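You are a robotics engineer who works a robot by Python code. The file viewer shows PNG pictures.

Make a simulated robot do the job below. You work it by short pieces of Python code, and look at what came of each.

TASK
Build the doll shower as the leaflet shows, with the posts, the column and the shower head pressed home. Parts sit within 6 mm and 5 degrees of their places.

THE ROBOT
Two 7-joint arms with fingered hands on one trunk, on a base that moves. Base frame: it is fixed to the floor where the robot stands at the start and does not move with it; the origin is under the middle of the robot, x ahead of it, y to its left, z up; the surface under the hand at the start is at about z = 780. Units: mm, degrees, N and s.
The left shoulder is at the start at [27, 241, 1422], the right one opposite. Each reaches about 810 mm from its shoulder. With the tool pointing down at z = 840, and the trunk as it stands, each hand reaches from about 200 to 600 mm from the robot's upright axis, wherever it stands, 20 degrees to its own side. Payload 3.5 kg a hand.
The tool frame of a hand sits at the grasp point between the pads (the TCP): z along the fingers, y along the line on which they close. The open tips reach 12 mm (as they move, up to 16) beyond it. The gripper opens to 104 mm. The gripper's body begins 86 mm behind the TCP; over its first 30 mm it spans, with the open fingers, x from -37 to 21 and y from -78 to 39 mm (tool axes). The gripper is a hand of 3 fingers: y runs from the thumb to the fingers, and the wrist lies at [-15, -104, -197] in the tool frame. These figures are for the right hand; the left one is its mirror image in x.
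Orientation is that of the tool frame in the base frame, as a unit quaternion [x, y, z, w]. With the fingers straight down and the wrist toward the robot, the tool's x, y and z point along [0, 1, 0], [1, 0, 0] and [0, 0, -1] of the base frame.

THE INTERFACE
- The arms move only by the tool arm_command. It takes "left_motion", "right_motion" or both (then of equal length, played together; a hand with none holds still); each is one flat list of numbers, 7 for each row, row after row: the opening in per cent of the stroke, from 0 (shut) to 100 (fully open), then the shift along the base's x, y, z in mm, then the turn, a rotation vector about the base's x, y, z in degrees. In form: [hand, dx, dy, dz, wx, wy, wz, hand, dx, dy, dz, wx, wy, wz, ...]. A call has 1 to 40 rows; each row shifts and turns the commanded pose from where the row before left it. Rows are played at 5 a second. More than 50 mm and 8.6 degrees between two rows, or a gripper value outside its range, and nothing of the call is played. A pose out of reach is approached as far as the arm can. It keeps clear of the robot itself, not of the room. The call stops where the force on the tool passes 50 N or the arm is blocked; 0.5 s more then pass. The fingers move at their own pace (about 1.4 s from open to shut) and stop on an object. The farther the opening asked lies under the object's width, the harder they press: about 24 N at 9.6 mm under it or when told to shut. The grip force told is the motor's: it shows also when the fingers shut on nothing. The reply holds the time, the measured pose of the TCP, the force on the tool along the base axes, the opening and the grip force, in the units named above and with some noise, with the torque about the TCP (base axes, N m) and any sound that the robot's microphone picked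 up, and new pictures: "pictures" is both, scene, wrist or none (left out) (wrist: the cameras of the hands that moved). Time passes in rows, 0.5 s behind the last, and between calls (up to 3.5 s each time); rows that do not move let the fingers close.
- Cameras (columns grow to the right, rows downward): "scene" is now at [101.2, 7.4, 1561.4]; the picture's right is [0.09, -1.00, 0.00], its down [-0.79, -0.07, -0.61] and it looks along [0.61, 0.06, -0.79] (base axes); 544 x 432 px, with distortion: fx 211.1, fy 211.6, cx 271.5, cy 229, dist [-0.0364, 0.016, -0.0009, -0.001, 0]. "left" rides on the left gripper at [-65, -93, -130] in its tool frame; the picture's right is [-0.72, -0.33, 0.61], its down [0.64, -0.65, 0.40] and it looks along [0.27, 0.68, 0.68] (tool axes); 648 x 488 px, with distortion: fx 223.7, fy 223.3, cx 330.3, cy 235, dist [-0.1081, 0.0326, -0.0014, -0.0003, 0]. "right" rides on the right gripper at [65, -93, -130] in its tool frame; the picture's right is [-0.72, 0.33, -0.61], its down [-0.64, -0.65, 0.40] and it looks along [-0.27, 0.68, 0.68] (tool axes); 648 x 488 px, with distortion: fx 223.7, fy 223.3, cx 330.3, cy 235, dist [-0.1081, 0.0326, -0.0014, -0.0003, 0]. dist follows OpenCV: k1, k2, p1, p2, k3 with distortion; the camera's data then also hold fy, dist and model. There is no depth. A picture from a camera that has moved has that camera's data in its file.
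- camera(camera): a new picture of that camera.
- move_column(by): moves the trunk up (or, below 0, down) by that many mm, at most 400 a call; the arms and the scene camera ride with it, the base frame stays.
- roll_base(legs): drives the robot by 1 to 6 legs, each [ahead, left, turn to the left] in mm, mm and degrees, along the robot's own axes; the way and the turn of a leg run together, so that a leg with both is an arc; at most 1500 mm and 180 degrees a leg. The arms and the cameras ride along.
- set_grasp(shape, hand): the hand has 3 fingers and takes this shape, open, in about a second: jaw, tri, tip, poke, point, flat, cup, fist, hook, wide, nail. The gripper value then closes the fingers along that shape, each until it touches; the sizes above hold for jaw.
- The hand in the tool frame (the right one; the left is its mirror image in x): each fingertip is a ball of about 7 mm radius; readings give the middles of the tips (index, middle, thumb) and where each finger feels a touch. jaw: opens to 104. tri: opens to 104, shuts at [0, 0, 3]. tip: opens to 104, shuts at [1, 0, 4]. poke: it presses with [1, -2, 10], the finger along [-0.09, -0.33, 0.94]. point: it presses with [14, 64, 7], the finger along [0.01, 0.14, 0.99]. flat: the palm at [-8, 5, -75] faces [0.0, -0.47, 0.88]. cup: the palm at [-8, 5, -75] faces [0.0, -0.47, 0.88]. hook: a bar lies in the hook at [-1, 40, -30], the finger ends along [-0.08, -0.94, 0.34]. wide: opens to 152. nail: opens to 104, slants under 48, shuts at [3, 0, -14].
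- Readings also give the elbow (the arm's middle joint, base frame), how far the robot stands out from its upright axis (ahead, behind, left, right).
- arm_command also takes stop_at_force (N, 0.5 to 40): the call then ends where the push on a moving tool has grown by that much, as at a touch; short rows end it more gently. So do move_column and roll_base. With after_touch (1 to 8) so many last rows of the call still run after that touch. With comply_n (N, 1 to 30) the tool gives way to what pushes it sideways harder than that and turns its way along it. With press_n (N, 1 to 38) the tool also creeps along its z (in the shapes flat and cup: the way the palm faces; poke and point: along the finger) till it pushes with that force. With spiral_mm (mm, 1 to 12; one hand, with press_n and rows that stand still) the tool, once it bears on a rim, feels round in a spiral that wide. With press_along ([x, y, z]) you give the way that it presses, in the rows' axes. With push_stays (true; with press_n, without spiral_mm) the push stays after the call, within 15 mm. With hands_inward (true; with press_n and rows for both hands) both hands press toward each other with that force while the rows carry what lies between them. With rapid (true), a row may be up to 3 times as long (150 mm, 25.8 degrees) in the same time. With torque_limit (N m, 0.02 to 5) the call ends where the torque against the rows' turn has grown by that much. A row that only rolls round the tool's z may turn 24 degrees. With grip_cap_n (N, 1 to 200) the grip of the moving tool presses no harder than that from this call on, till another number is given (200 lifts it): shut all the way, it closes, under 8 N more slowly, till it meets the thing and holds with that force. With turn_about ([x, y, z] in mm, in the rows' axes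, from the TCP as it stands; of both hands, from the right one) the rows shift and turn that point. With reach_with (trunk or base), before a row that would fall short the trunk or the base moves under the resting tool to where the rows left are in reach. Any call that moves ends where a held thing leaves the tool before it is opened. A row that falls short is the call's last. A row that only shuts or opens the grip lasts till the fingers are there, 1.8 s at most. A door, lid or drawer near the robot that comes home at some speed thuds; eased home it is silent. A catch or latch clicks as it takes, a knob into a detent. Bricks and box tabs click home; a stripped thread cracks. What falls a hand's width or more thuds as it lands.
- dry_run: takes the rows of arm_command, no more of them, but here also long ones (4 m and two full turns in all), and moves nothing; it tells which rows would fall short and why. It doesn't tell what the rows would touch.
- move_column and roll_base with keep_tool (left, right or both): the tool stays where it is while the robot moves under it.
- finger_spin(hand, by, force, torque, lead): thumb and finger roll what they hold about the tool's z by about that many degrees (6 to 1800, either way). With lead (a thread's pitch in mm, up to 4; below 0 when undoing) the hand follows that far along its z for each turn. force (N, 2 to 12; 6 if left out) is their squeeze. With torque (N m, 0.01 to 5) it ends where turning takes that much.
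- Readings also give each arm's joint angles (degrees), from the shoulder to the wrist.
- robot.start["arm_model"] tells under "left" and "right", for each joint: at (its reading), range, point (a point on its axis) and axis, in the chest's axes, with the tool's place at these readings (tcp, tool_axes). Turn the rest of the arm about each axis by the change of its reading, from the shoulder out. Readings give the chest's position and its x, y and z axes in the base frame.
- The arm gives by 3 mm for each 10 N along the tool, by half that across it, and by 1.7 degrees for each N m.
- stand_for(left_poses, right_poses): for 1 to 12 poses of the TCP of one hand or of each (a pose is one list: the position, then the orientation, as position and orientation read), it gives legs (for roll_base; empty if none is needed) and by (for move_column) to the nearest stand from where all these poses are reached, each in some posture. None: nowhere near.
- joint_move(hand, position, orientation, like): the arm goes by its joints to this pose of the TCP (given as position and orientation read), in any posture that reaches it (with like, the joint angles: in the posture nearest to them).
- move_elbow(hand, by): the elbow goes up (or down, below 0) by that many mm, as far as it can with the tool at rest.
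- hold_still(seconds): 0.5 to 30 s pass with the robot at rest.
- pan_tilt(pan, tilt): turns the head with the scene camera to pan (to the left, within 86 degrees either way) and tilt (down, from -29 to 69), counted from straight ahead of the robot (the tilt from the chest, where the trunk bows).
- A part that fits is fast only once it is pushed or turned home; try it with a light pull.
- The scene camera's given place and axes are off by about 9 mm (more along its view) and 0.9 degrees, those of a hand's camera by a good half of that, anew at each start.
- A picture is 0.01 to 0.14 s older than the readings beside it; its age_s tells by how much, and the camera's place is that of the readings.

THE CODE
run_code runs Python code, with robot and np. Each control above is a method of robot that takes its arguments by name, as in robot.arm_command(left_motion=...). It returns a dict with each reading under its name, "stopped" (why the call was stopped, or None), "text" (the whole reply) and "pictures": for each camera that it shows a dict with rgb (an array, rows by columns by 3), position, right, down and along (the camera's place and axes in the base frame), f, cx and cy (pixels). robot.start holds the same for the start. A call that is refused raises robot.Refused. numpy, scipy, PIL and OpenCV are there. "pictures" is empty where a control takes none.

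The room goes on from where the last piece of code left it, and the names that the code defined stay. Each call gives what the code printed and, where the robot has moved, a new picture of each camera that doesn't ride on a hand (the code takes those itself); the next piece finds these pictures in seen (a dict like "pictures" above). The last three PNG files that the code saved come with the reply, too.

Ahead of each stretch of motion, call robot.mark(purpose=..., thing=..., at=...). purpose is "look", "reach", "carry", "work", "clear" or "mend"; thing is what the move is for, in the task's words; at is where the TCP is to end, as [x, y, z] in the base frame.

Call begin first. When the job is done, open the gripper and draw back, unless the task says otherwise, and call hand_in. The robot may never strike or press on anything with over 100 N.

Request:
begin()

```text
The code runs in /workdir/runs/start0.
clock: 0.0
left_position: [340.2, 228.1, 1111.1]
left_orientation: [0.708, 0.706, 0.0, 0.0]
left_wrist_force: [0.0, 0.4, 0.8]
left_moment: [0.02, 0.02, -0.01]
left_grip_width: 103.8
left_finger_force: 0.1
left_shape: jaw
left_fingertips: [[-5.7, 58.5, 3.1], [10.6, 58.9, 3.9], [-0.3, -58.9, 2.3]]
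left_joint angles: [-0.5, 28.9, -13.1, 143.4, 13.2, -97.8, 30.7]
left_elbow: [42.7, 380.5, 1152.7]
right_position: [539.5, -129.6, 1093.2]
right_orientation: [0.708, 0.706, 0.0, 0.0]
right_wrist_force: [1.0, 0.8, 0.9]
right_moment: [-0.01, -0.07, -0.02]
right_grip_width: 103.7
right_finger_force: 0.1
right_shape: jaw
right_fingertips: [[6.0, 57.7, 2.9], [-11.4, 58.6, 4.3], [-0.2, -58.2, 2.1]]
right_joint angles: [43.4, 20.7, -46.0, 93.4, 18.3, -82.4, 44.3]
right_elbow: [236.1, -325.4, 1222.8]
trunk travel left (down, up): [-516.0, 238.0]
robot x, y, heading: [-1.8, -1.6, -0.0]
stands out: [616.0, 240.0, 448.0, 402.0]
chest position: [7.2, 0.0, 1423.0]
chest axes: [[0.9998, 0.0, -0.0186], [0.0, 1.0, 0.0], [0.0186, 0.0, 0.9998]]
head pan, tilt: [5.1, 52.1]
at 0 s; pictures: scene
```

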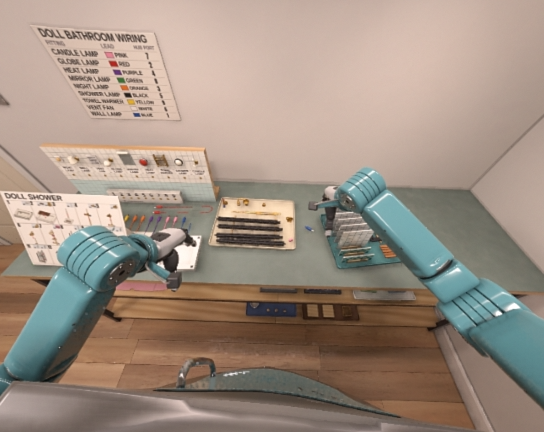

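```python
from PIL import Image
import cv2
print(robot.start.keys())
print(robot.start['arm_model'])
P={}
for c in ['scene','left','right']:
    r=robot.camera(camera=c)
    p=r['pictures'][c]; P[c]=p
    print(c,{k:v for k,v in p.items() if k!='rgb'})
    im=Image.fromarray(p['rgb']); im=im.resize((im.width*2,im.height*2),Image.LANCZOS); im.save(f'{c}0.png')
```

```text
dict_keys(['stopped', 'text', 'clock', 'left_position', 'left_orientation', 'left_wrist_force', 'left_moment', 'left_grip_width', 'left_finger_force', 'left_shape', 'left_fingertips', 'left_joint angles', 'left_elbow', 'right_position', 'right_orientation', 'right_wrist_force', 'right_moment', 'right_grip_width', 'right_finger_force', 'right_shape', 'right_fingertips', 'right_joint angles', 'right_elbow', 'trunk travel left (down, up)', 'robot x, y, heading', 'stands out', 'chest position', 'chest axes', 'head pan, tilt', 'pictures', 'arm_model'])
{'left': {'at': [-0.48, 28.89, -13.13, 143.36, 13.22, -97.82, 30.74], 'range': [[-66.0, 170.0], [-23.0, 147.0], [-147.0, 147.0], [2.0, 144.0], [-164.0, 164.0], [-115.0, 115.0], [-172.0, 172.0]], 'point': [[20.0, 173.5, 0.0], [20.0, 240.5, 0.0], [19.3, 284.2, -79.2], [45.7, 380.5, -267.4], [120.3, 339.1, -228.8], [231.3, 243.2, -109.2], [265.2, 243.2, -152.5]], 'axis': [[0.0, -1.0, 0.0], [1.0, 0.0, -0.0084], [0.0074, -0.4832, 0.8755], [-0.2311, -0.8526, -0.4686], [-0.5865, 0.5064, -0.6321], [-0.4025, -0.8595, -0.3151], [-0.6165, 0.0, 0.7873]], 'slides': [False, False, False, False, False, False, False], 'tcp': [339.4, 228.1, -304.5], 'tool_axes': [[0.0, 1.0, 0.0], [0.9998, 0.0, 0.0185], [0.0185, 0.0, -0.9998]]}, 'right': {'at': [43.43, 20.7, -45.99, 93.38, 18.34, -82.37, 44.27], 'range': [[-66.0, 170.0], [-23.0, 147.0], [-147.0, 147.0], [2.0, 144.0], [-164.0, 164.0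], [-115.0, 115.0], [-172.0, 172.0]], 'point': [[20.0, -173.5, 0.0], [20.0, -240.5, 0.0], [78.2, -272.5, -61.5], [233.5, -327.8, -196.5], [310.1, -275.1, -185.8], [431.3, -144.0, -122.9], [465.2, -144.0, -166.2]], 'axis': [[0.0, -1.0, 0.0], [-0.7262, 0.0, -0.6875], [0.6431, -0.3535, -0.6793], [0.3535, -0.6499, 0.6728], [0.6402, 0.6925, 0.3326], [0.5501, -0.7155, 0.4307], [0.6164, 0.0, -0.7874]], 'slides': [False, False, False, False, False, False, False], 'tcp': [539.4, -128.9, -318.2], 'tool_axes': [[-0.0007, 1.0, -0.0005], [0.9998, 0.0007, 0.0184], [0.0184, -0.0005, -0.9998]]}}
scene {'position': array([ 101.2,    7.4, 1561.4]), 'right': array([ 0.0895, -0.996 ,  0.    ]), 'down': array([-0.7859, -0.0706, -0.6143]), 'along': array([ 0.6118,  0.055 , -0.7891]), 'f': 211.1, 'cx': 271.5, 'cy': 229.0, 'fy': 211.6, 'dist': array([-0.0364,  0.016 , -0.0009, -0.001 ,  0.    ]), 'model': 'radial', 'age_s': 0.03}
left {'position': array([ 247. ,  162.9, 1240.8]), 'right': array([-0.326 , -0.7185, -0.6144]), 'down': array([-0.6521,  0.6415, -0.4042]), 'along': array([ 0.6844,  0.2688, -0.6777]), 'f': 223.7, 'cx': 330.3, 'cy': 235.0, 'fy': 223.3, 'dist': array([-0.1081,  0.0326, -0.0014, -0.0003,  0.    ]), 'model': 'radial', 'age_s': 0.035}
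right {'position': array([ 445.8,  -64.5, 1223.8]), 'right': array([ 0.3272, -0.7193,  0.6128]), 'down': array([-0.6525, -0.6411, -0.4041]), 'along': array([ 0.6835, -0.2677, -0.6791]), 'f': 223.7, 'cx': 330.3, 'cy': 235.0, 'fy': 223.3, 'dist': array([-0.1081,  0.0326, -0.0014, -0.0003,  0.    ]), 'model': 'radial', 'age_s': 0.054}
at 0 s; pictures: scene0.png, left0.png, right0.png
```

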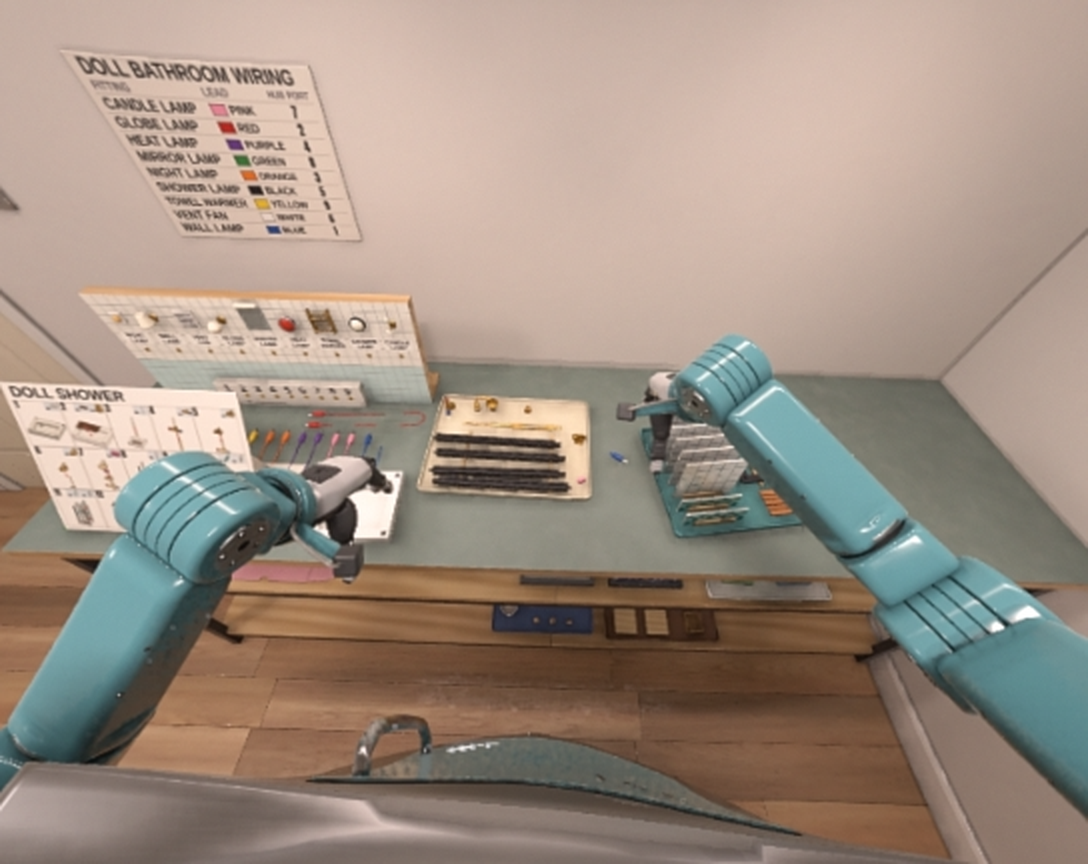

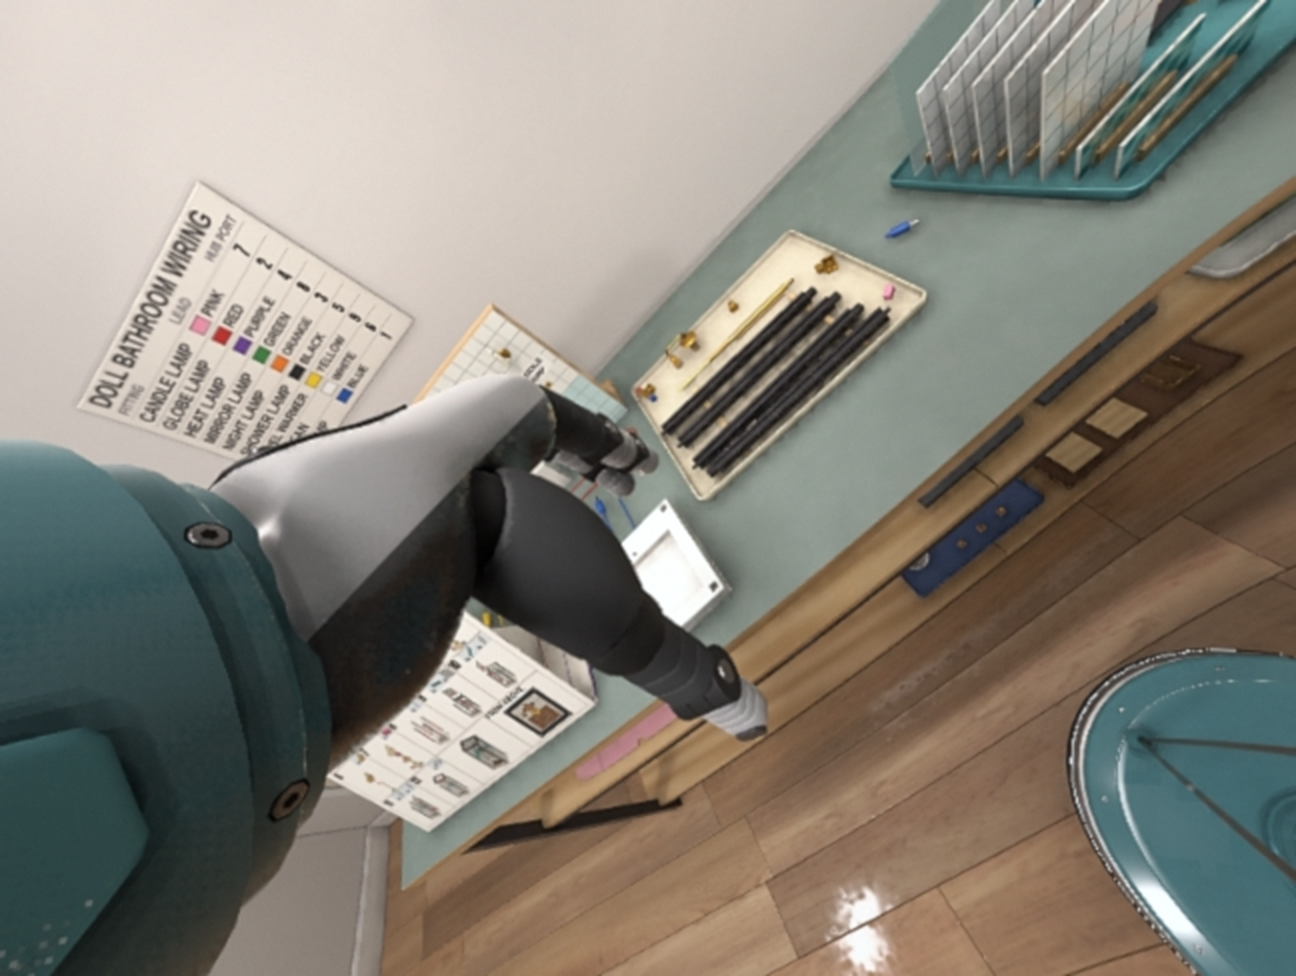

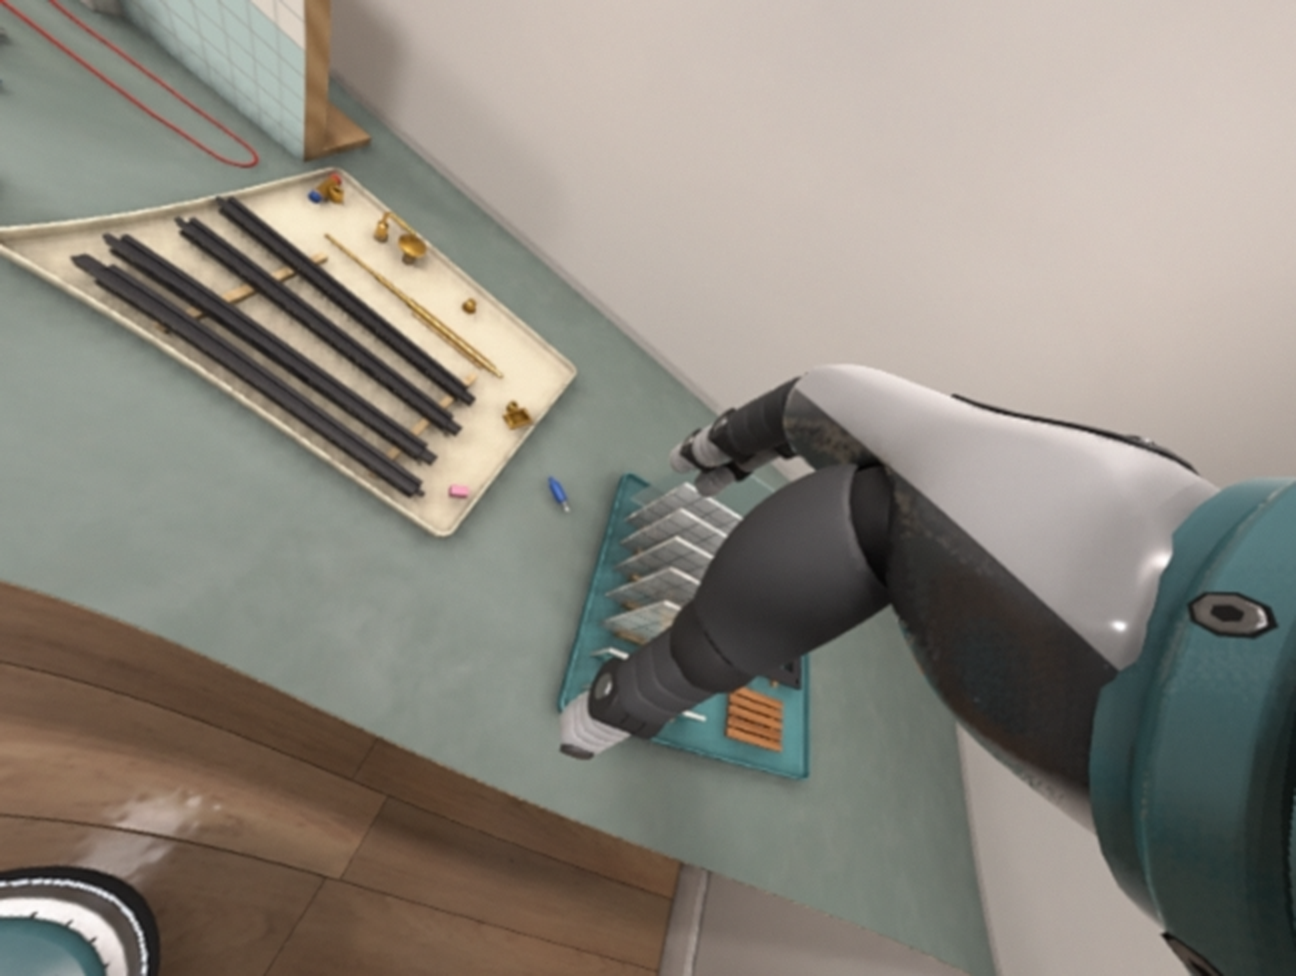

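```python
from scipy.spatial.transform import Rotation as Rot
np.set_printoptions(precision=1,suppress=True,linewidth=160)
def K(p): return np.array([[p['f'],0,p['cx']],[0,p['fy'],p['cy']],[0,0,1.]])
def Rc(p): return np.array([p['right'],p['down'],p['along']]).T
def ray(p,u,v):
    x=cv2.undistortPointsIter(np.array([[[u,v]]],float),K(p),np.array(p['dist'],float),None,None,(cv2.TERM_CRITERIA_COUNT|cv2.TERM_CRITERIA_EPS,100,1e-9))[0,0]
    d=Rc(p)@np.array([x[0],x[1],1.]); return d/np.linalg.norm(d)
def onz(p,u,v,z):
    d=ray(p,u,v); o=np.array(p['position']); return o+d*(z-o[2])/d[2]
def proj(p,X):
    X=np.atleast_2d(np.array(X,float)); c=(X-p['position'])@Rc(p)
    uv,_=cv2.projectPoints(c,np.zeros(3),np.zeros(3),K(p),np.array(p['dist'],float)); return uv[:,0,:]
def tri(obs):
    A=np.zeros((3,3));b=np.zeros(3)
    for p,u,v in obs:
        d=ray(p,u,v);M=np.eye(3)-np.outer(d,d);A+=M;b+=M@p['position']
    X=np.linalg.solve(A,b)
    res=[float(np.linalg.norm(np.cross(X-p['position'],ray(p,u,v)))) for p,u,v in obs]
    return X,np.round(res,1)
def crop(p,x0,y0,x1,y1,s,name,grid=None):
    im=Image.fromarray(p['rgb'] if isinstance(p,dict) else p).crop((x0,y0,x1,y1)); im=im.resize((int(im.width*s),int(im.height*s)),Image.BICUBIC)
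    if grid:
        from PIL import ImageDraw
        d=ImageDraw.Draw(im)
        for x in range((x0//grid+1)*grid,x1,grid):
            X=(x-x0+.5)*s; d.line([(X,0),(X,8)],fill=(255,0,0)); d.text((X+2,8),str(x),fill=(255,0,0))
        for y in range((y0//grid+1)*grid,y1,grid):
            Y=(y-y0+.5)*s; d.line([(0,Y),(8,Y)],fill=(255,0,0)); d.text((9,Y-5),str(y),fill=(255,0,0))
    im.save(name)
S=P['scene'];L=P['left'];R=P['right']
for n,(u,v) in dict(leaf_bl=(33,265),tray_nl=(209,246),tray_nr=(296,249),tray_fr=(294,200),tray_fl=(221,197),base_nr=(195,270),base_fr=(202,235),rack_nl=(338,268),rack_fl=(322,215),table_fl=(3,276),table_fr=(543,294),table_br=(470,190)).items():
    print(n,onz(S,u,v,780))
print(tri([(S,296,249),(L,463,148),(R,221,267)]))
print(tri([(S,294,200),(L,396,116),(R,288,186)]))
print(tri([(S,33,265),(L,214,415)]))
crop(S,0,180,140,280,8,'a.png'); crop(L,155,290,315,425,7,'b.png')
```

```text
leaf_bl [ 425.4 1042.4  780. ]
tray_nl [587.4 328.8 780. ]
tray_nr [606.4 -54.8 780. ]
tray_fr [909.6 -38.7 780. ]
tray_fl [897.6 349.1 780. ]
base_nr [467.4 354.7 780. ]
base_fr [643.5 377.3 780. ]
rack_nl [ 529.  -229.5  780. ]
rack_fl [ 816.8 -179.8  780. ]
table_fl [ 369.2 1119.5  780. ]
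table_fr [  484.9 -1004.4   780. ]
table_br [ 1081.3 -1024.8   780. ]
(array([619.6, -60.4, 782. ]), array([13.2,  7.9,  6.4]))
(array([904.9, -48.4, 793. ]), array([11.9,  1.3, 10.6]))
(array([ 485.5, 1203.6,  661.7]), array([10.2, 10.2]))
at 0 s; pictures: a.png, b.png
```

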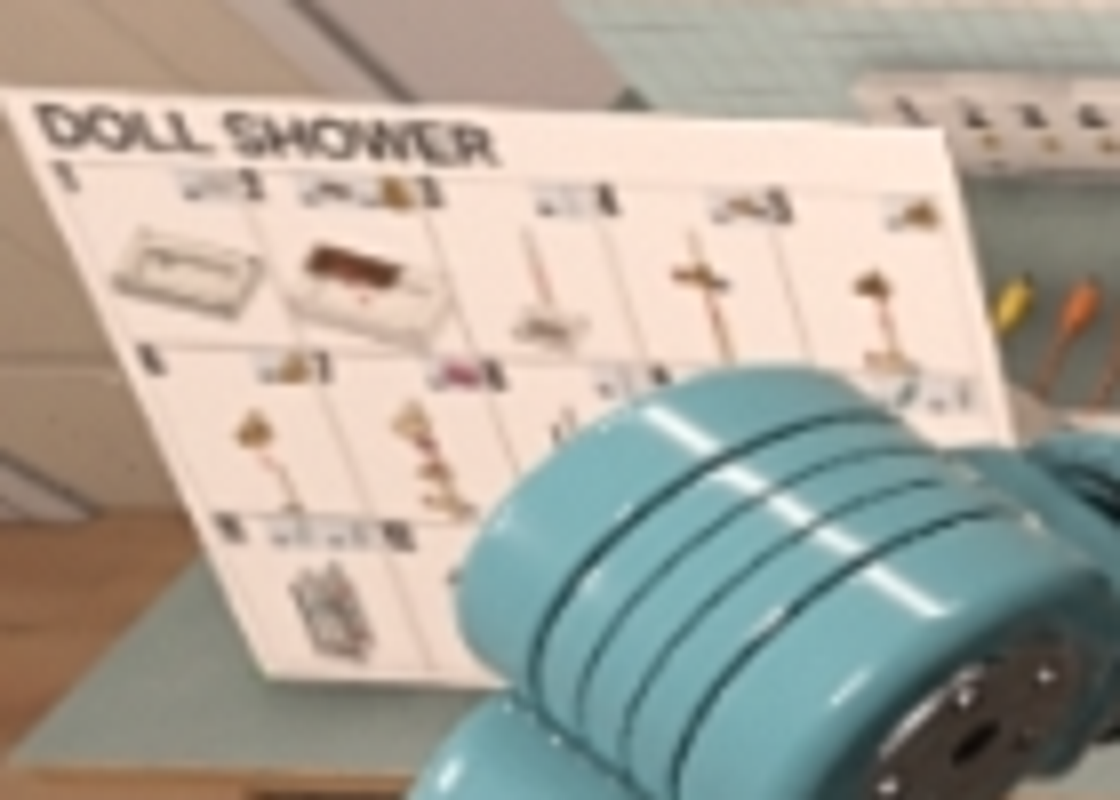

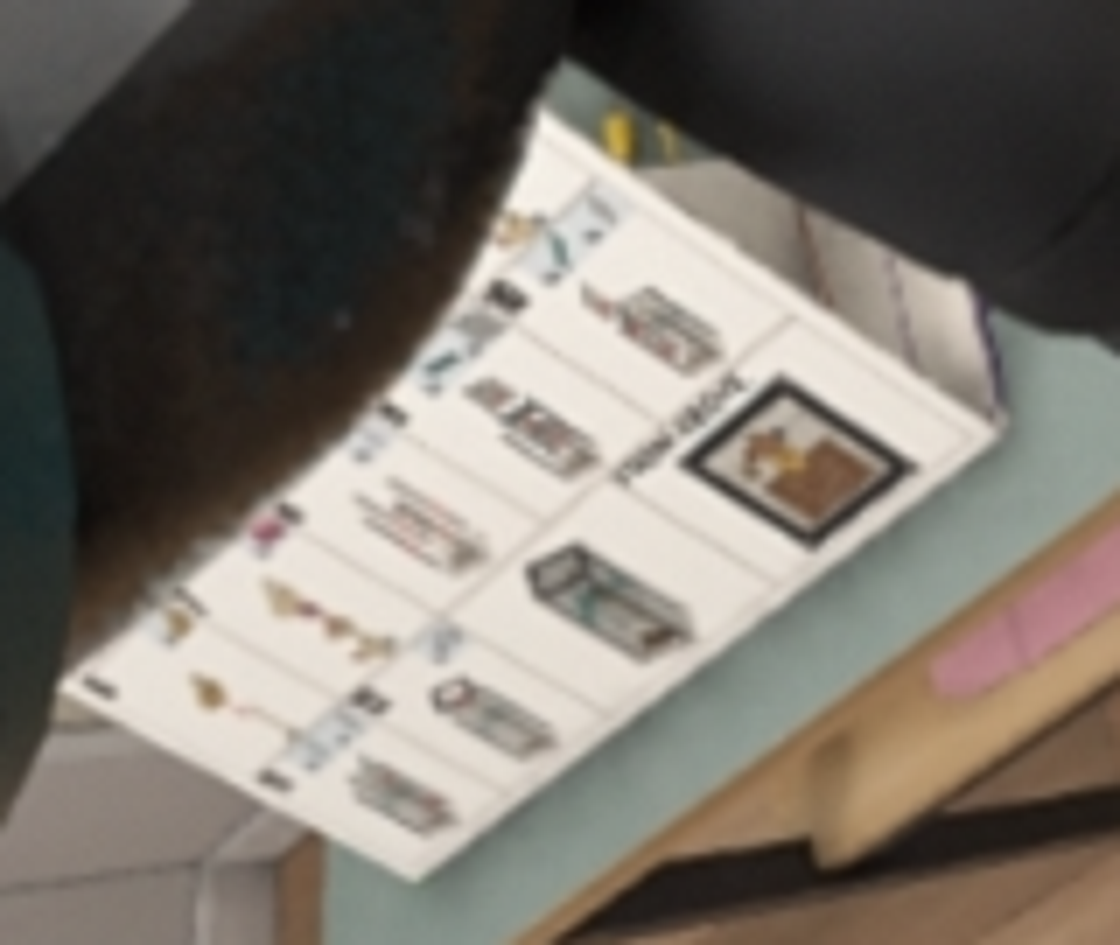

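```python
from scipy.optimize import least_squares
obs=[(S,'TL',(0,191)),(S,'TR',(117.6,196)),(S,'BL',(33,264.5)),(L,'BL',(214,415.5)),(L,'BR',(298,351.5))]
def corners(q):
    x,y,yaw,tilt,w,h=q
    e=np.array([np.sin(yaw),-np.cos(yaw),0]); n=np.array([np.cos(yaw),np.sin(yaw),0]); up=np.array([0,0,1])*np.cos(tilt)+n*np.sin(tilt)
    b=np.array([x,y,782]); return dict(BL=b,BR=b+e*w,TL=b+up*h,TR=b+e*w+up*h)
f=lambda q:np.concatenate([proj(p,corners(q)[n])[0]-uv for p,n,uv in obs])
s=least_squares(f,[425,1040,0,0.2,450,320]); print(s.x,np.degrees(s.x[2:4]),s.fun); print(corners(s.x))
crop(S,180,170,420,290,5,'a.png',20); crop(R,0,70,300,280,4,'b.png',20); crop(L,420,0,648,130,5,'c.png',20)
```

```text
[ 441.2 1021.7    0.1    0.5  440.7  302.5] [ 2.9 26.1] [-1.3  0.7  2.5 -0.7  7.2 -2.7 -4.8  4.  -1.6  1.5]
{'BL': array([ 441.2, 1021.7,  782. ]), 'BR': array([463.6, 581.5, 782. ]), 'TL': array([ 574. , 1028.5, 1053.7]), 'TR': array([ 596.4,  588.3, 1053.7])}
at 0 s; pictures: a.png, b.png, c.png
```

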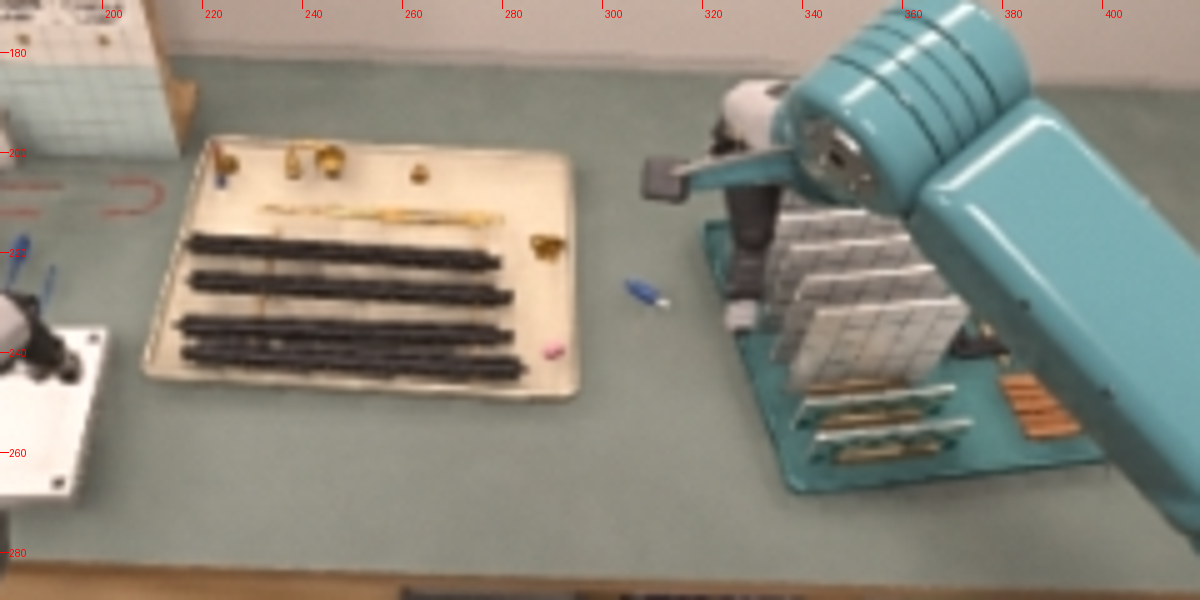

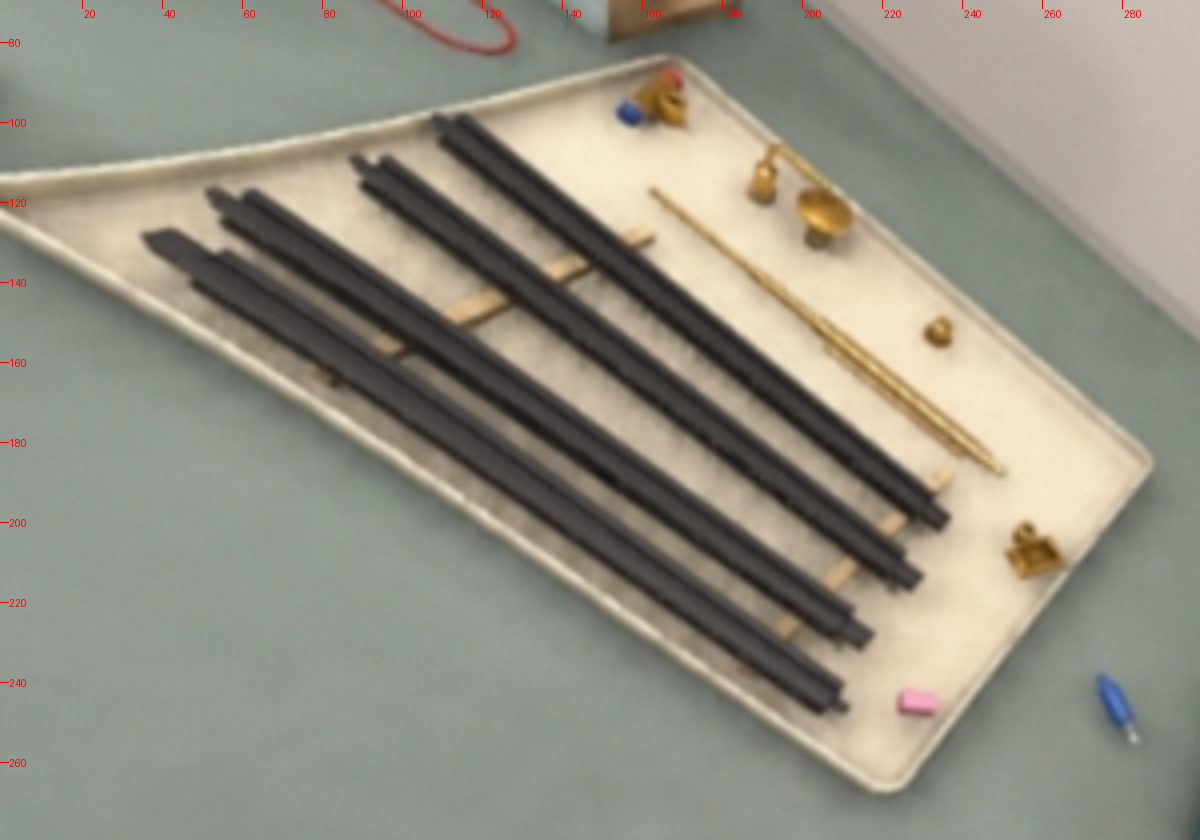

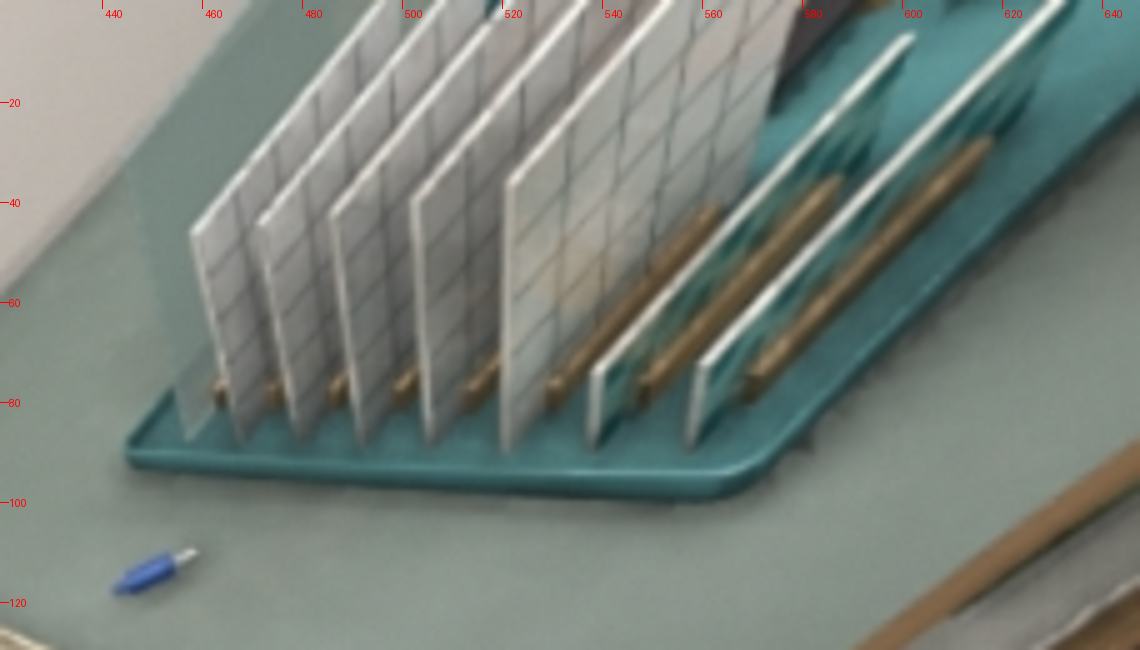

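```python
from scipy.spatial.transform import Slerp
st=dict(robot.start)
LOG=[]
def upd(r):
    for k,v in r.items():
        if k not in('pictures',): st[k]=v
    LOG.append({k:v for k,v in r.items() if k not in('pictures','text')})
    return r
def pos(h): return np.array(st[h+'_position'],float)
def rot(h): return Rot.from_quat(st[h+'_orientation'])
DOWN=Rot.from_matrix(np.array([[0,1,0],[1,0,0],[0,0,-1]]).T)
def Rz(a): return Rot.from_euler('z',a,degrees=True)
def Ry(a): return Rot.from_euler('y',a,degrees=True)
def Rx(a): return Rot.from_euler('x',a,degrees=True)
OPEN={'left':100.,'right':100.}
def rows(h,wps,v=40,w=7.5,p0=None,r0=None,o0=None,ease=True,n=None,blend=0):
    # wps: list of (pos,rot,open); None keeps
    p=pos(h) if p0 is None else np.array(p0,float); r=rot(h) if r0 is None else r0; o=OPEN[h] if o0 is None else o0
    Ps=[p];Rs=[r];Os=[o];T=[0]
    for wp in wps:
        wp=list(wp)+[None]*(3-len(wp))
        q=Ps[-1] if wp[0] is None else np.array(wp[0],float); rr=Rs[-1] if wp[1] is None else wp[1]; oo=Os[-1] if wp[2] is None else wp[2]
        vv=wp[3] if len(wp)>3 else v
        d=max(np.linalg.norm(q-Ps[-1])/vv,np.degrees((rr*Rs[-1].inv()).magnitude())/w,1e-3)
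        Ps.append(q);Rs.append(rr);Os.append(oo);T.append(T[-1]+d)
    T=np.array(T);Ps=np.array(Ps); sl=Slerp(T,Rot.concatenate(Rs))
    if n is None: n=max(1,int(np.ceil(T[-1]-1e-6+(1.0 if ease and T[-1]>1.5 else 0))))
    wts=np.ones(n)
    if ease and n>=3: wts[0]=wts[-1]=0.5
    ts=np.concatenate([[0],np.cumsum(wts)])/wts.sum()*T[-1]; ts=np.clip(ts,0,T[-1])
    pp=np.array([np.interp(ts,T,Ps[:,i]) for i in range(3)]).T; rr=sl(ts); oo=np.interp(ts,T,Os)
    out=[]
    for i in range(n):
        out+= [float(np.clip(oo[i+1],0,100))]+list(map(float,pp[i+1]-pp[i]))+list(map(float,np.degrees((rr[i+1]*rr[i].inv()).as_rotvec())))
    return out
def show(r=None,hs=('left','right')):
    print('t',st['clock'],'stopped',st.get('stopped'))
    for h in hs:
        print(h,pos(h),'rv',np.degrees((rot(h)*DOWN.inv()).as_rotvec()),'F',st[h+'_wrist_force'],'M',st[h+'_moment'],'w',st[h+'_grip_width'],'gf',st[h+'_finger_force'],'J',st[h+'_joint angles'])
def go(h,wps,v=40,w=7.5,ease=True,n=None,**kw):
    m=rows(h,wps,v,w,ease=ease,n=n); r=None
    for i in range(0,len(m),280):
        r=upd(robot.arm_command(**{h+'_motion':m[i:i+280]},**kw))
        if r['stopped']: break
    OPEN[h]=m[-7]
    show(hs=[h]); return r
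def dry(h,wps,**k):
    m=[];p=pos(h);r=rot(h)
    for wp in wps:
        q=p if wp[0] is None else np.array(wp[0],float); rr=r if wp[1] is None else wp[1]
        m+=[OPEN[h]]+list(map(float,q-p))+list(map(float,np.degrees((rr*r.inv()).as_rotvec()))); p=q;r=rr
    x=robot.dry_run(**{h+'_motion':m}); print(x['text']); return x
def pose(p,r): return list(map(float,p))+list(map(float,r.as_quat()))
CAM={'left':np.array([-65,-93,-130.]),'right':np.array([65,-93,-130.])}
Rl=Rz(22)*Ry(-48)*DOWN
nrm=np.array([0.9,0.05,-0.44])
for y in (930,800,690):
    c=np.array([520-0.05*(y-800),y,918])-nrm*215
    t=c-Rl.apply(CAM['left']); print(c,t,(np.array([520,800,918])-t)@nrm, t+Rl.apply([15,-104,-197]))
    x=robot.stand_for(left_poses=[pose(t,Rl)]); print(x['text'])
print(robot.start['text'])
```

```text
[ 320.   919.2 1012.6] [ 442.9 1039.   994.7] 91.17796191165452 [ 237.   972.  1049.3]
legs: [[75.0, 375.0, 0.0]]
by: -100.0
[ 326.5  789.2 1012.6] [449.4 909.  994.7] 91.82796191165451 [ 243.5  842.  1049.3]
legs: [[75.0, 150.0, 0.0]]
by: -300.0
[ 332.   679.2 1012.6] [454.9 799.  994.7] 92.37796191165451 [ 249.   732.  1049.3]
legs: [[75.0, 75.0, 0.0]]
by: -200.0
clock: 0.0
left_position: [340.2, 228.1, 1111.1]
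left_orientation: [0.708, 0.706, 0.0, 0.0]
left_wrist_force: [0.0, 0.4, 0.8]
left_moment: [0.02, 0.02, -0.01]
left_grip_width: 103.8
left_finger_force: 0.1
left_shape: jaw
left_fingertips: [[-5.7, 58.5, 3.1], [10.6, 58.9, 3.9], [-0.3, -58.9, 2.3]]
left_joint angles: [-0.5, 28.9, -13.1, 143.4, 13.2, -97.8, 30.7]
left_elbow: [42.7, 380.5, 1152.7]
right_position: [539.5, -129.6, 1093.2]
right_orientation: [0.708, 0.706, 0.0, 0.0]
right_wrist_force: [1.0, 0.8, 0.9]
right_moment: [-0.01, -0.07, -0.02]
right_grip_width: 103.7
right_finger_force: 0.1
right_shape: jaw
right_fingertips: [[6.0, 57.7, 2.9], [-11.4, 58.6, 4.3], [-0.2, -58.2, 2.1]]
right_joint angles: [43.4, 20.7, -46.0, 93.4, 18.3, -82.4, 44.3]
right_elbow: [236.1, -325.4, 1222.8]
trunk travel left (down, up): [-516.0, 238.0]
robot x, y, heading: [-1.8, -1.6, -0.0]
stands out: [616.0, 240.0, 448.0, 402.0]
chest position: [7.2, 0.0, 1423.0]
chest axes: [[0.9998, 0.0, -0.0186], [0.0, 1.0, 0.0], [0.0186, 0.0, 0.9998]]
head pan, tilt: [5.1, 52.1]
at 0 s; pictures: scene
```

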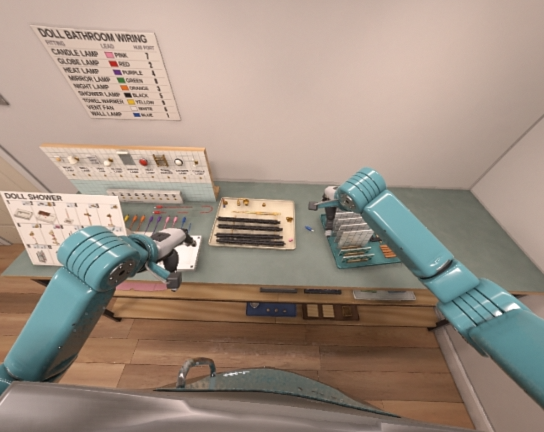

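```python
robot.mark(purpose='look',thing='leaflet',at=[380,700,1111])
r=upd(robot.roll_base(legs=[[40,470,0]])); print(r['text'])
def snap(c,name=None,s=2):
    r=robot.camera(camera=c); p=r['pictures'][c]
    if name:
        im=Image.fromarray(p['rgb']); im.resize((im.width*s,im.height*s),Image.BICUBIC).save(name)
    return p
S1=snap('scene','a.png');L1=snap('left','b.png');R1=snap('right','c.png')
```

```text
clock: 3.0
left_position: [379.2, 695.5, 1111.9]
left_orientation: [0.708, 0.706, 0.0, 0.0]
left_wrist_force: [0.5, -0.4, -0.7]
left_moment: [-0.01, 0.01, -0.03]
left_grip_width: 103.8
left_finger_force: 0.1
left_shape: jaw
left_fingertips: [[-5.7, 58.5, 3.1], [10.6, 58.9, 3.9], [-0.3, -58.9, 2.3]]
left_joint angles: [-0.5, 28.9, -13.1, 143.4, 13.2, -97.8, 30.7]
left_elbow: [87.0, 846.5, 1156.7]
right_position: [578.9, 338.6, 1094.0]
right_orientation: [0.708, 0.706, 0.0, 0.0]
right_wrist_force: [0.3, 0.4, 0.5]
right_moment: [0.05, -0.01, -0.02]
right_grip_width: 103.7
right_finger_force: 0.1
right_shape: jaw
right_fingertips: [[6.0, 57.7, 2.9], [-11.4, 58.6, 4.3], [-0.2, -58.2, 2.1]]
right_joint angles: [43.4, 20.7, -46.0, 93.4, 18.3, -82.4, 44.3]
right_elbow: [277.2, 140.6, 1222.5]
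trunk travel left (down, up): [-516.0, 238.0]
robot x, y, heading: [38.4, 469.3, -0.1]
stands out: [616.0, 240.0, 447.0, 403.0]
chest position: [46.6, 468.1, 1422.9]
chest axes: [[0.9998, 0.0, -0.0187], [0.0, 1.0, 0.0009], [0.0187, -0.0009, 0.9998]]
head pan, tilt: [5.1, 52.1]
at 3 s; pictures: scene, a.png, b.png, c.png
```

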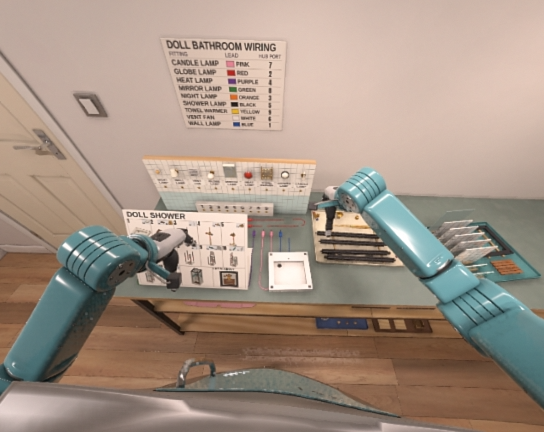

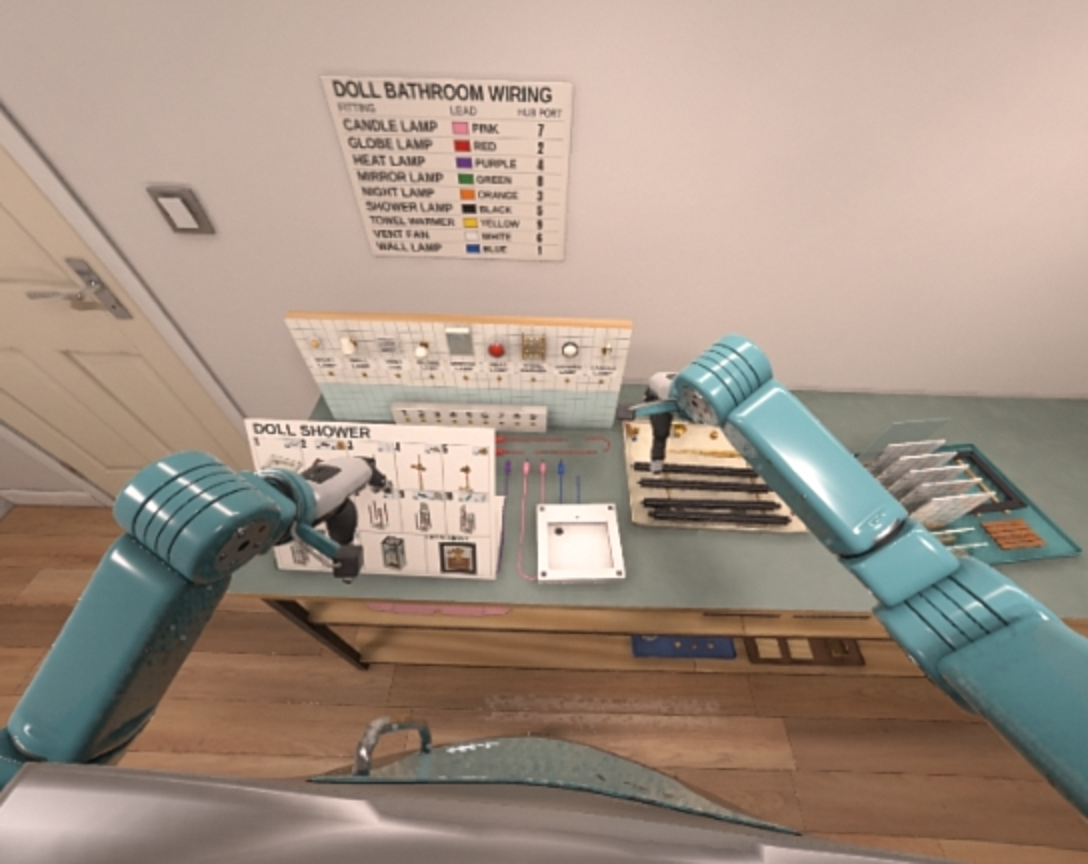

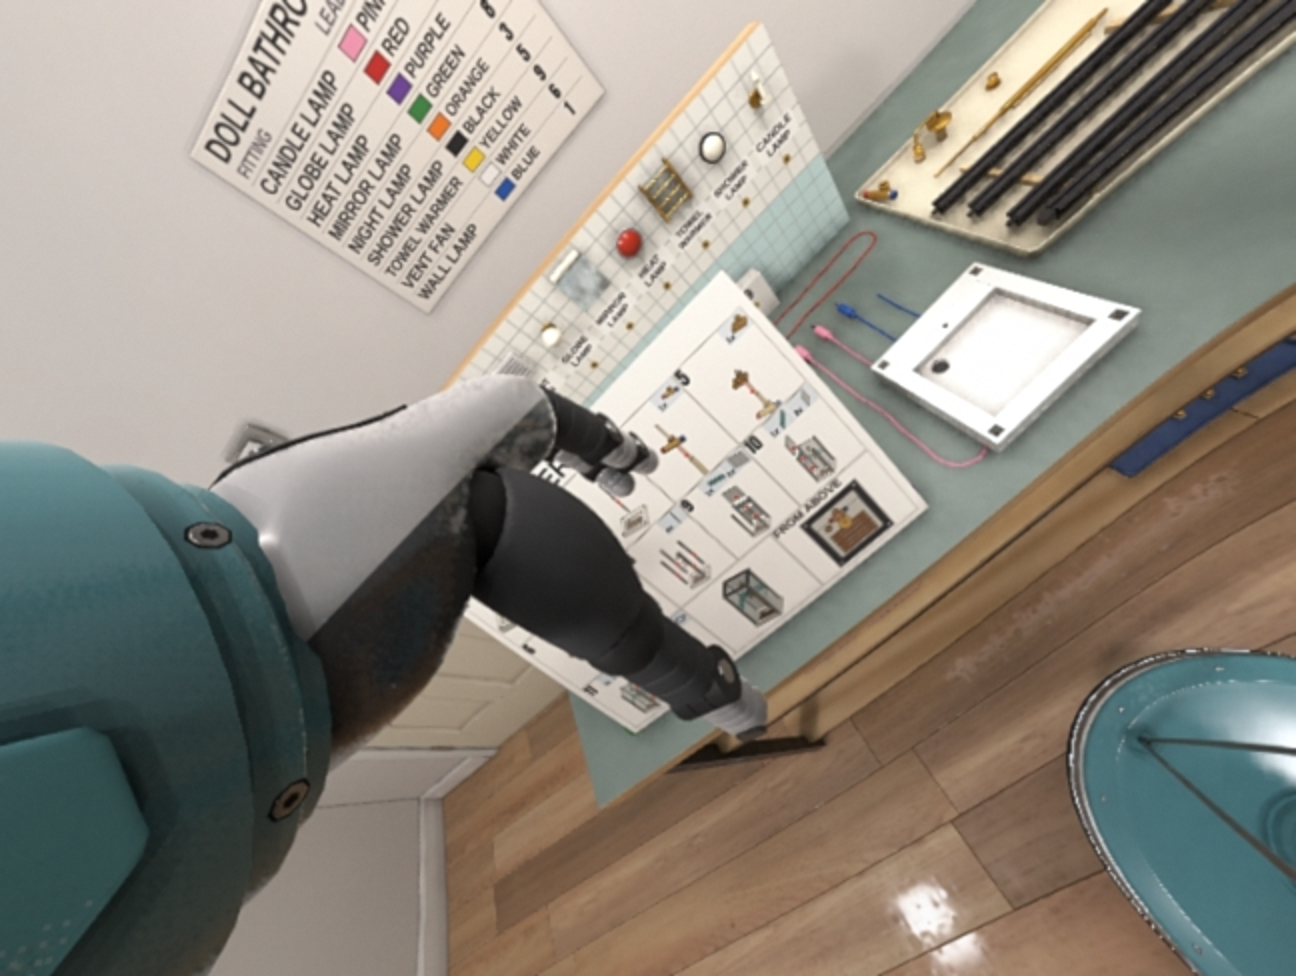

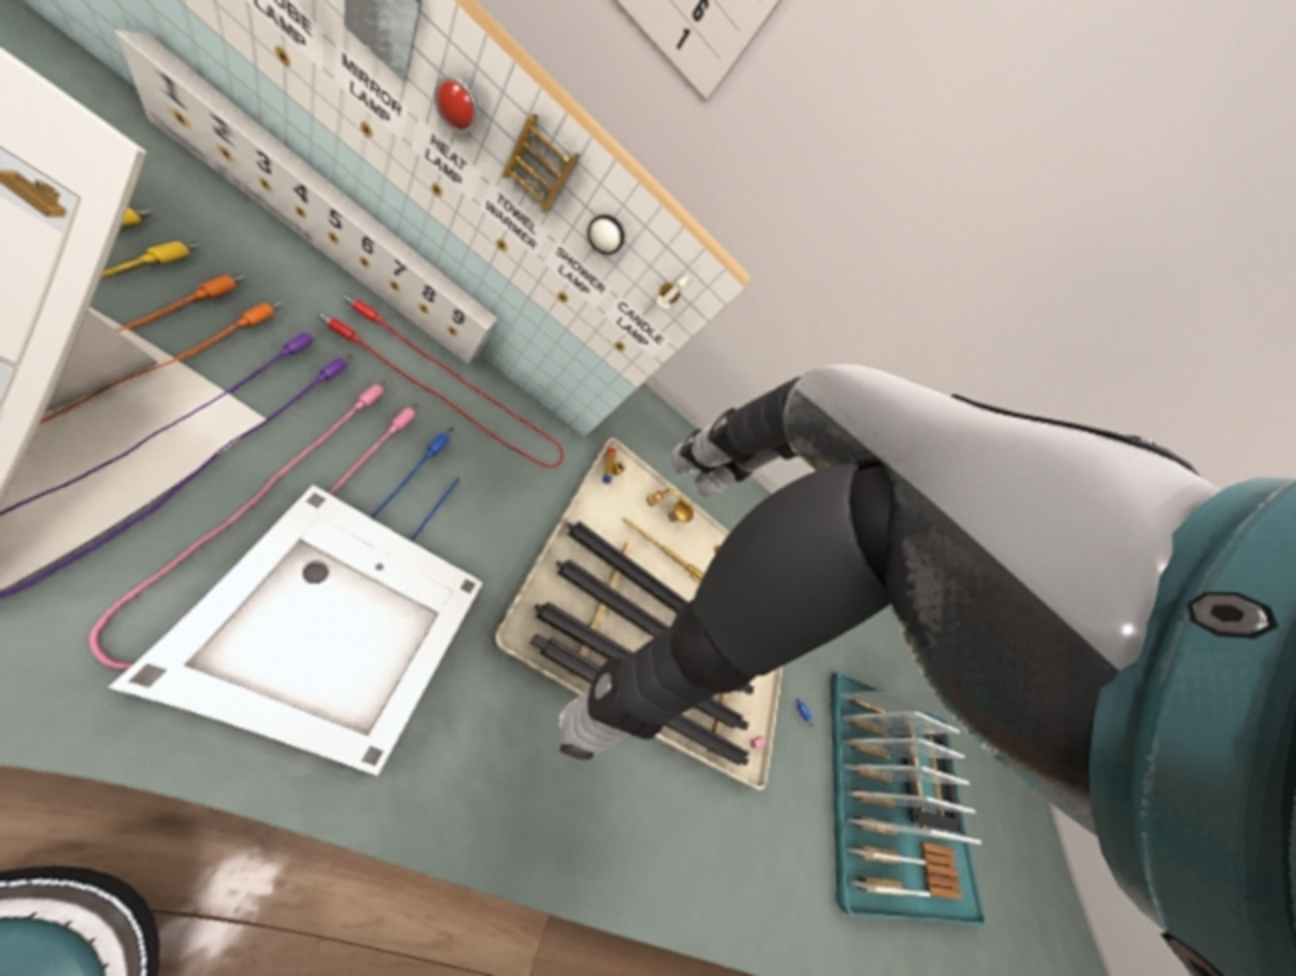

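```python
obs=[(S,'TR',(117.6,196)),(S,'BL',(33,264.5)),(L,'BL',(214,415.5)),(L,'BR',(298,351.5)),
(S1,'TL',(122.5,209)),(S1,'TR',(247.5,214)),(S1,'BL',(138,285)),(S1,'BR',(248,289)),(L1,'TR',(361,135)),(L1,'BR',(464,254)),(L1,'BL',(318,366)),(R1,'TR',(70,76))]
s=least_squares(f,[425,1040,0,0.2,450,320]); print(s.x,np.degrees(s.x[2:4]),s.fun); LC=corners(s.x);print(LC)
print(tri([(L1,361,135),(R1,70,76),(S1,247.5,214)]),tri([(L1,464,254),(L,298,351.5),(S1,248,289)]))
le=(LC['BR']-LC['BL']);le/=np.linalg.norm(le); lu=LC['TL']-LC['BL'];lu/=np.linalg.norm(lu); ln=np.cross(lu,le); print(ln*100)
def rect(p,o,e1,e2,w,h,s):
    u,v=np.meshgrid(np.arange(int(w*s))/s,np.arange(int(h*s))/s)
    X=np.array(o)+u[...,None]*np.array(e1)+v[...,None]*np.array(e2)
    c=(X.reshape(-1,3)-p['position'])@Rc(p)
    x=c[:,0]/c[:,2];y=c[:,1]/c[:,2];r2=x*x+y*y;k1,k2,p1,p2,k3=p['dist']
    g=1+k1*r2+k2*r2*r2
    U=(x*g+2*p1*x*y+p2*(r2+2*x*x))*p['f']+p['cx'];V=(y*g+p1*(r2+2*y*y)+2*p2*x*y)*p['fy']+p['cy']
    U[c[:,2]<=0]=-10
    return cv2.remap(p['rgb'],U.reshape(u.shape).astype('f4'),V.reshape(u.shape).astype('f4'),cv2.INTER_CUBIC)
Image.fromarray(rect(L1,LC['TL']-20*le+20*lu,le,-lu,480,350,2.5)).save('a.png')
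Rl=Rz(22)*Ry(-45)*DOWN
LW=[]
for a in (340,205,70):
    c=LC['BL']+le*a+lu*165-ln*190
    t=c-Rl.apply(CAM['left']); LW.append(t); print(c,t,(LC['BL']-t)@ln)
dry('left',[(t,Rl) for t in LW])
```

```text
[ 437.2 1013.2    0.1    0.5  433.6  296. ] [ 3.3 30.2] [ 6.9 -0.2  8.4 -1.7 -3.5  4.5 -1.1  1.8  2.1  0.4  2.8 -1.8  5.  -3.5  4.  -3.6  0.4  1.3  0.6  0.1 -5.1  5.8 -0.8 -1.2]
{'BL': array([ 437.2, 1013.2,  782. ]), 'BR': array([462.1, 580.3, 782. ]), 'TL': array([ 586. , 1021.8, 1037.7]), 'TR': array([ 610.9,  588.9, 1037.7])}
(array([ 608.5,  591.6, 1037.5]), array([4.7, 3.8, 7.6])) (array([462.1, 586.3, 771.8]), array([ 7.7,  7.6, 14.5]))
[ 86.3   5.  -50.3]
[ 375.8  669.1 1020.2] [497.6 788.4 994.1] 65.78825250019344
[ 368.   803.9 1020.2] [489.9 923.2 994.1] 65.78825250019347
[ 360.3  938.7 1020.2] [ 482.1 1058.   994.1] 65.78825250019348
every row is in reach
left fingertips at the last pose, as now bent (base frame): [[524.0, 1070.0, 1033.0], [519.0, 1086.0, 1033.0], [445.0, 1044.0, 951.0]]
at 3 s; pictures: scene, a.png
```

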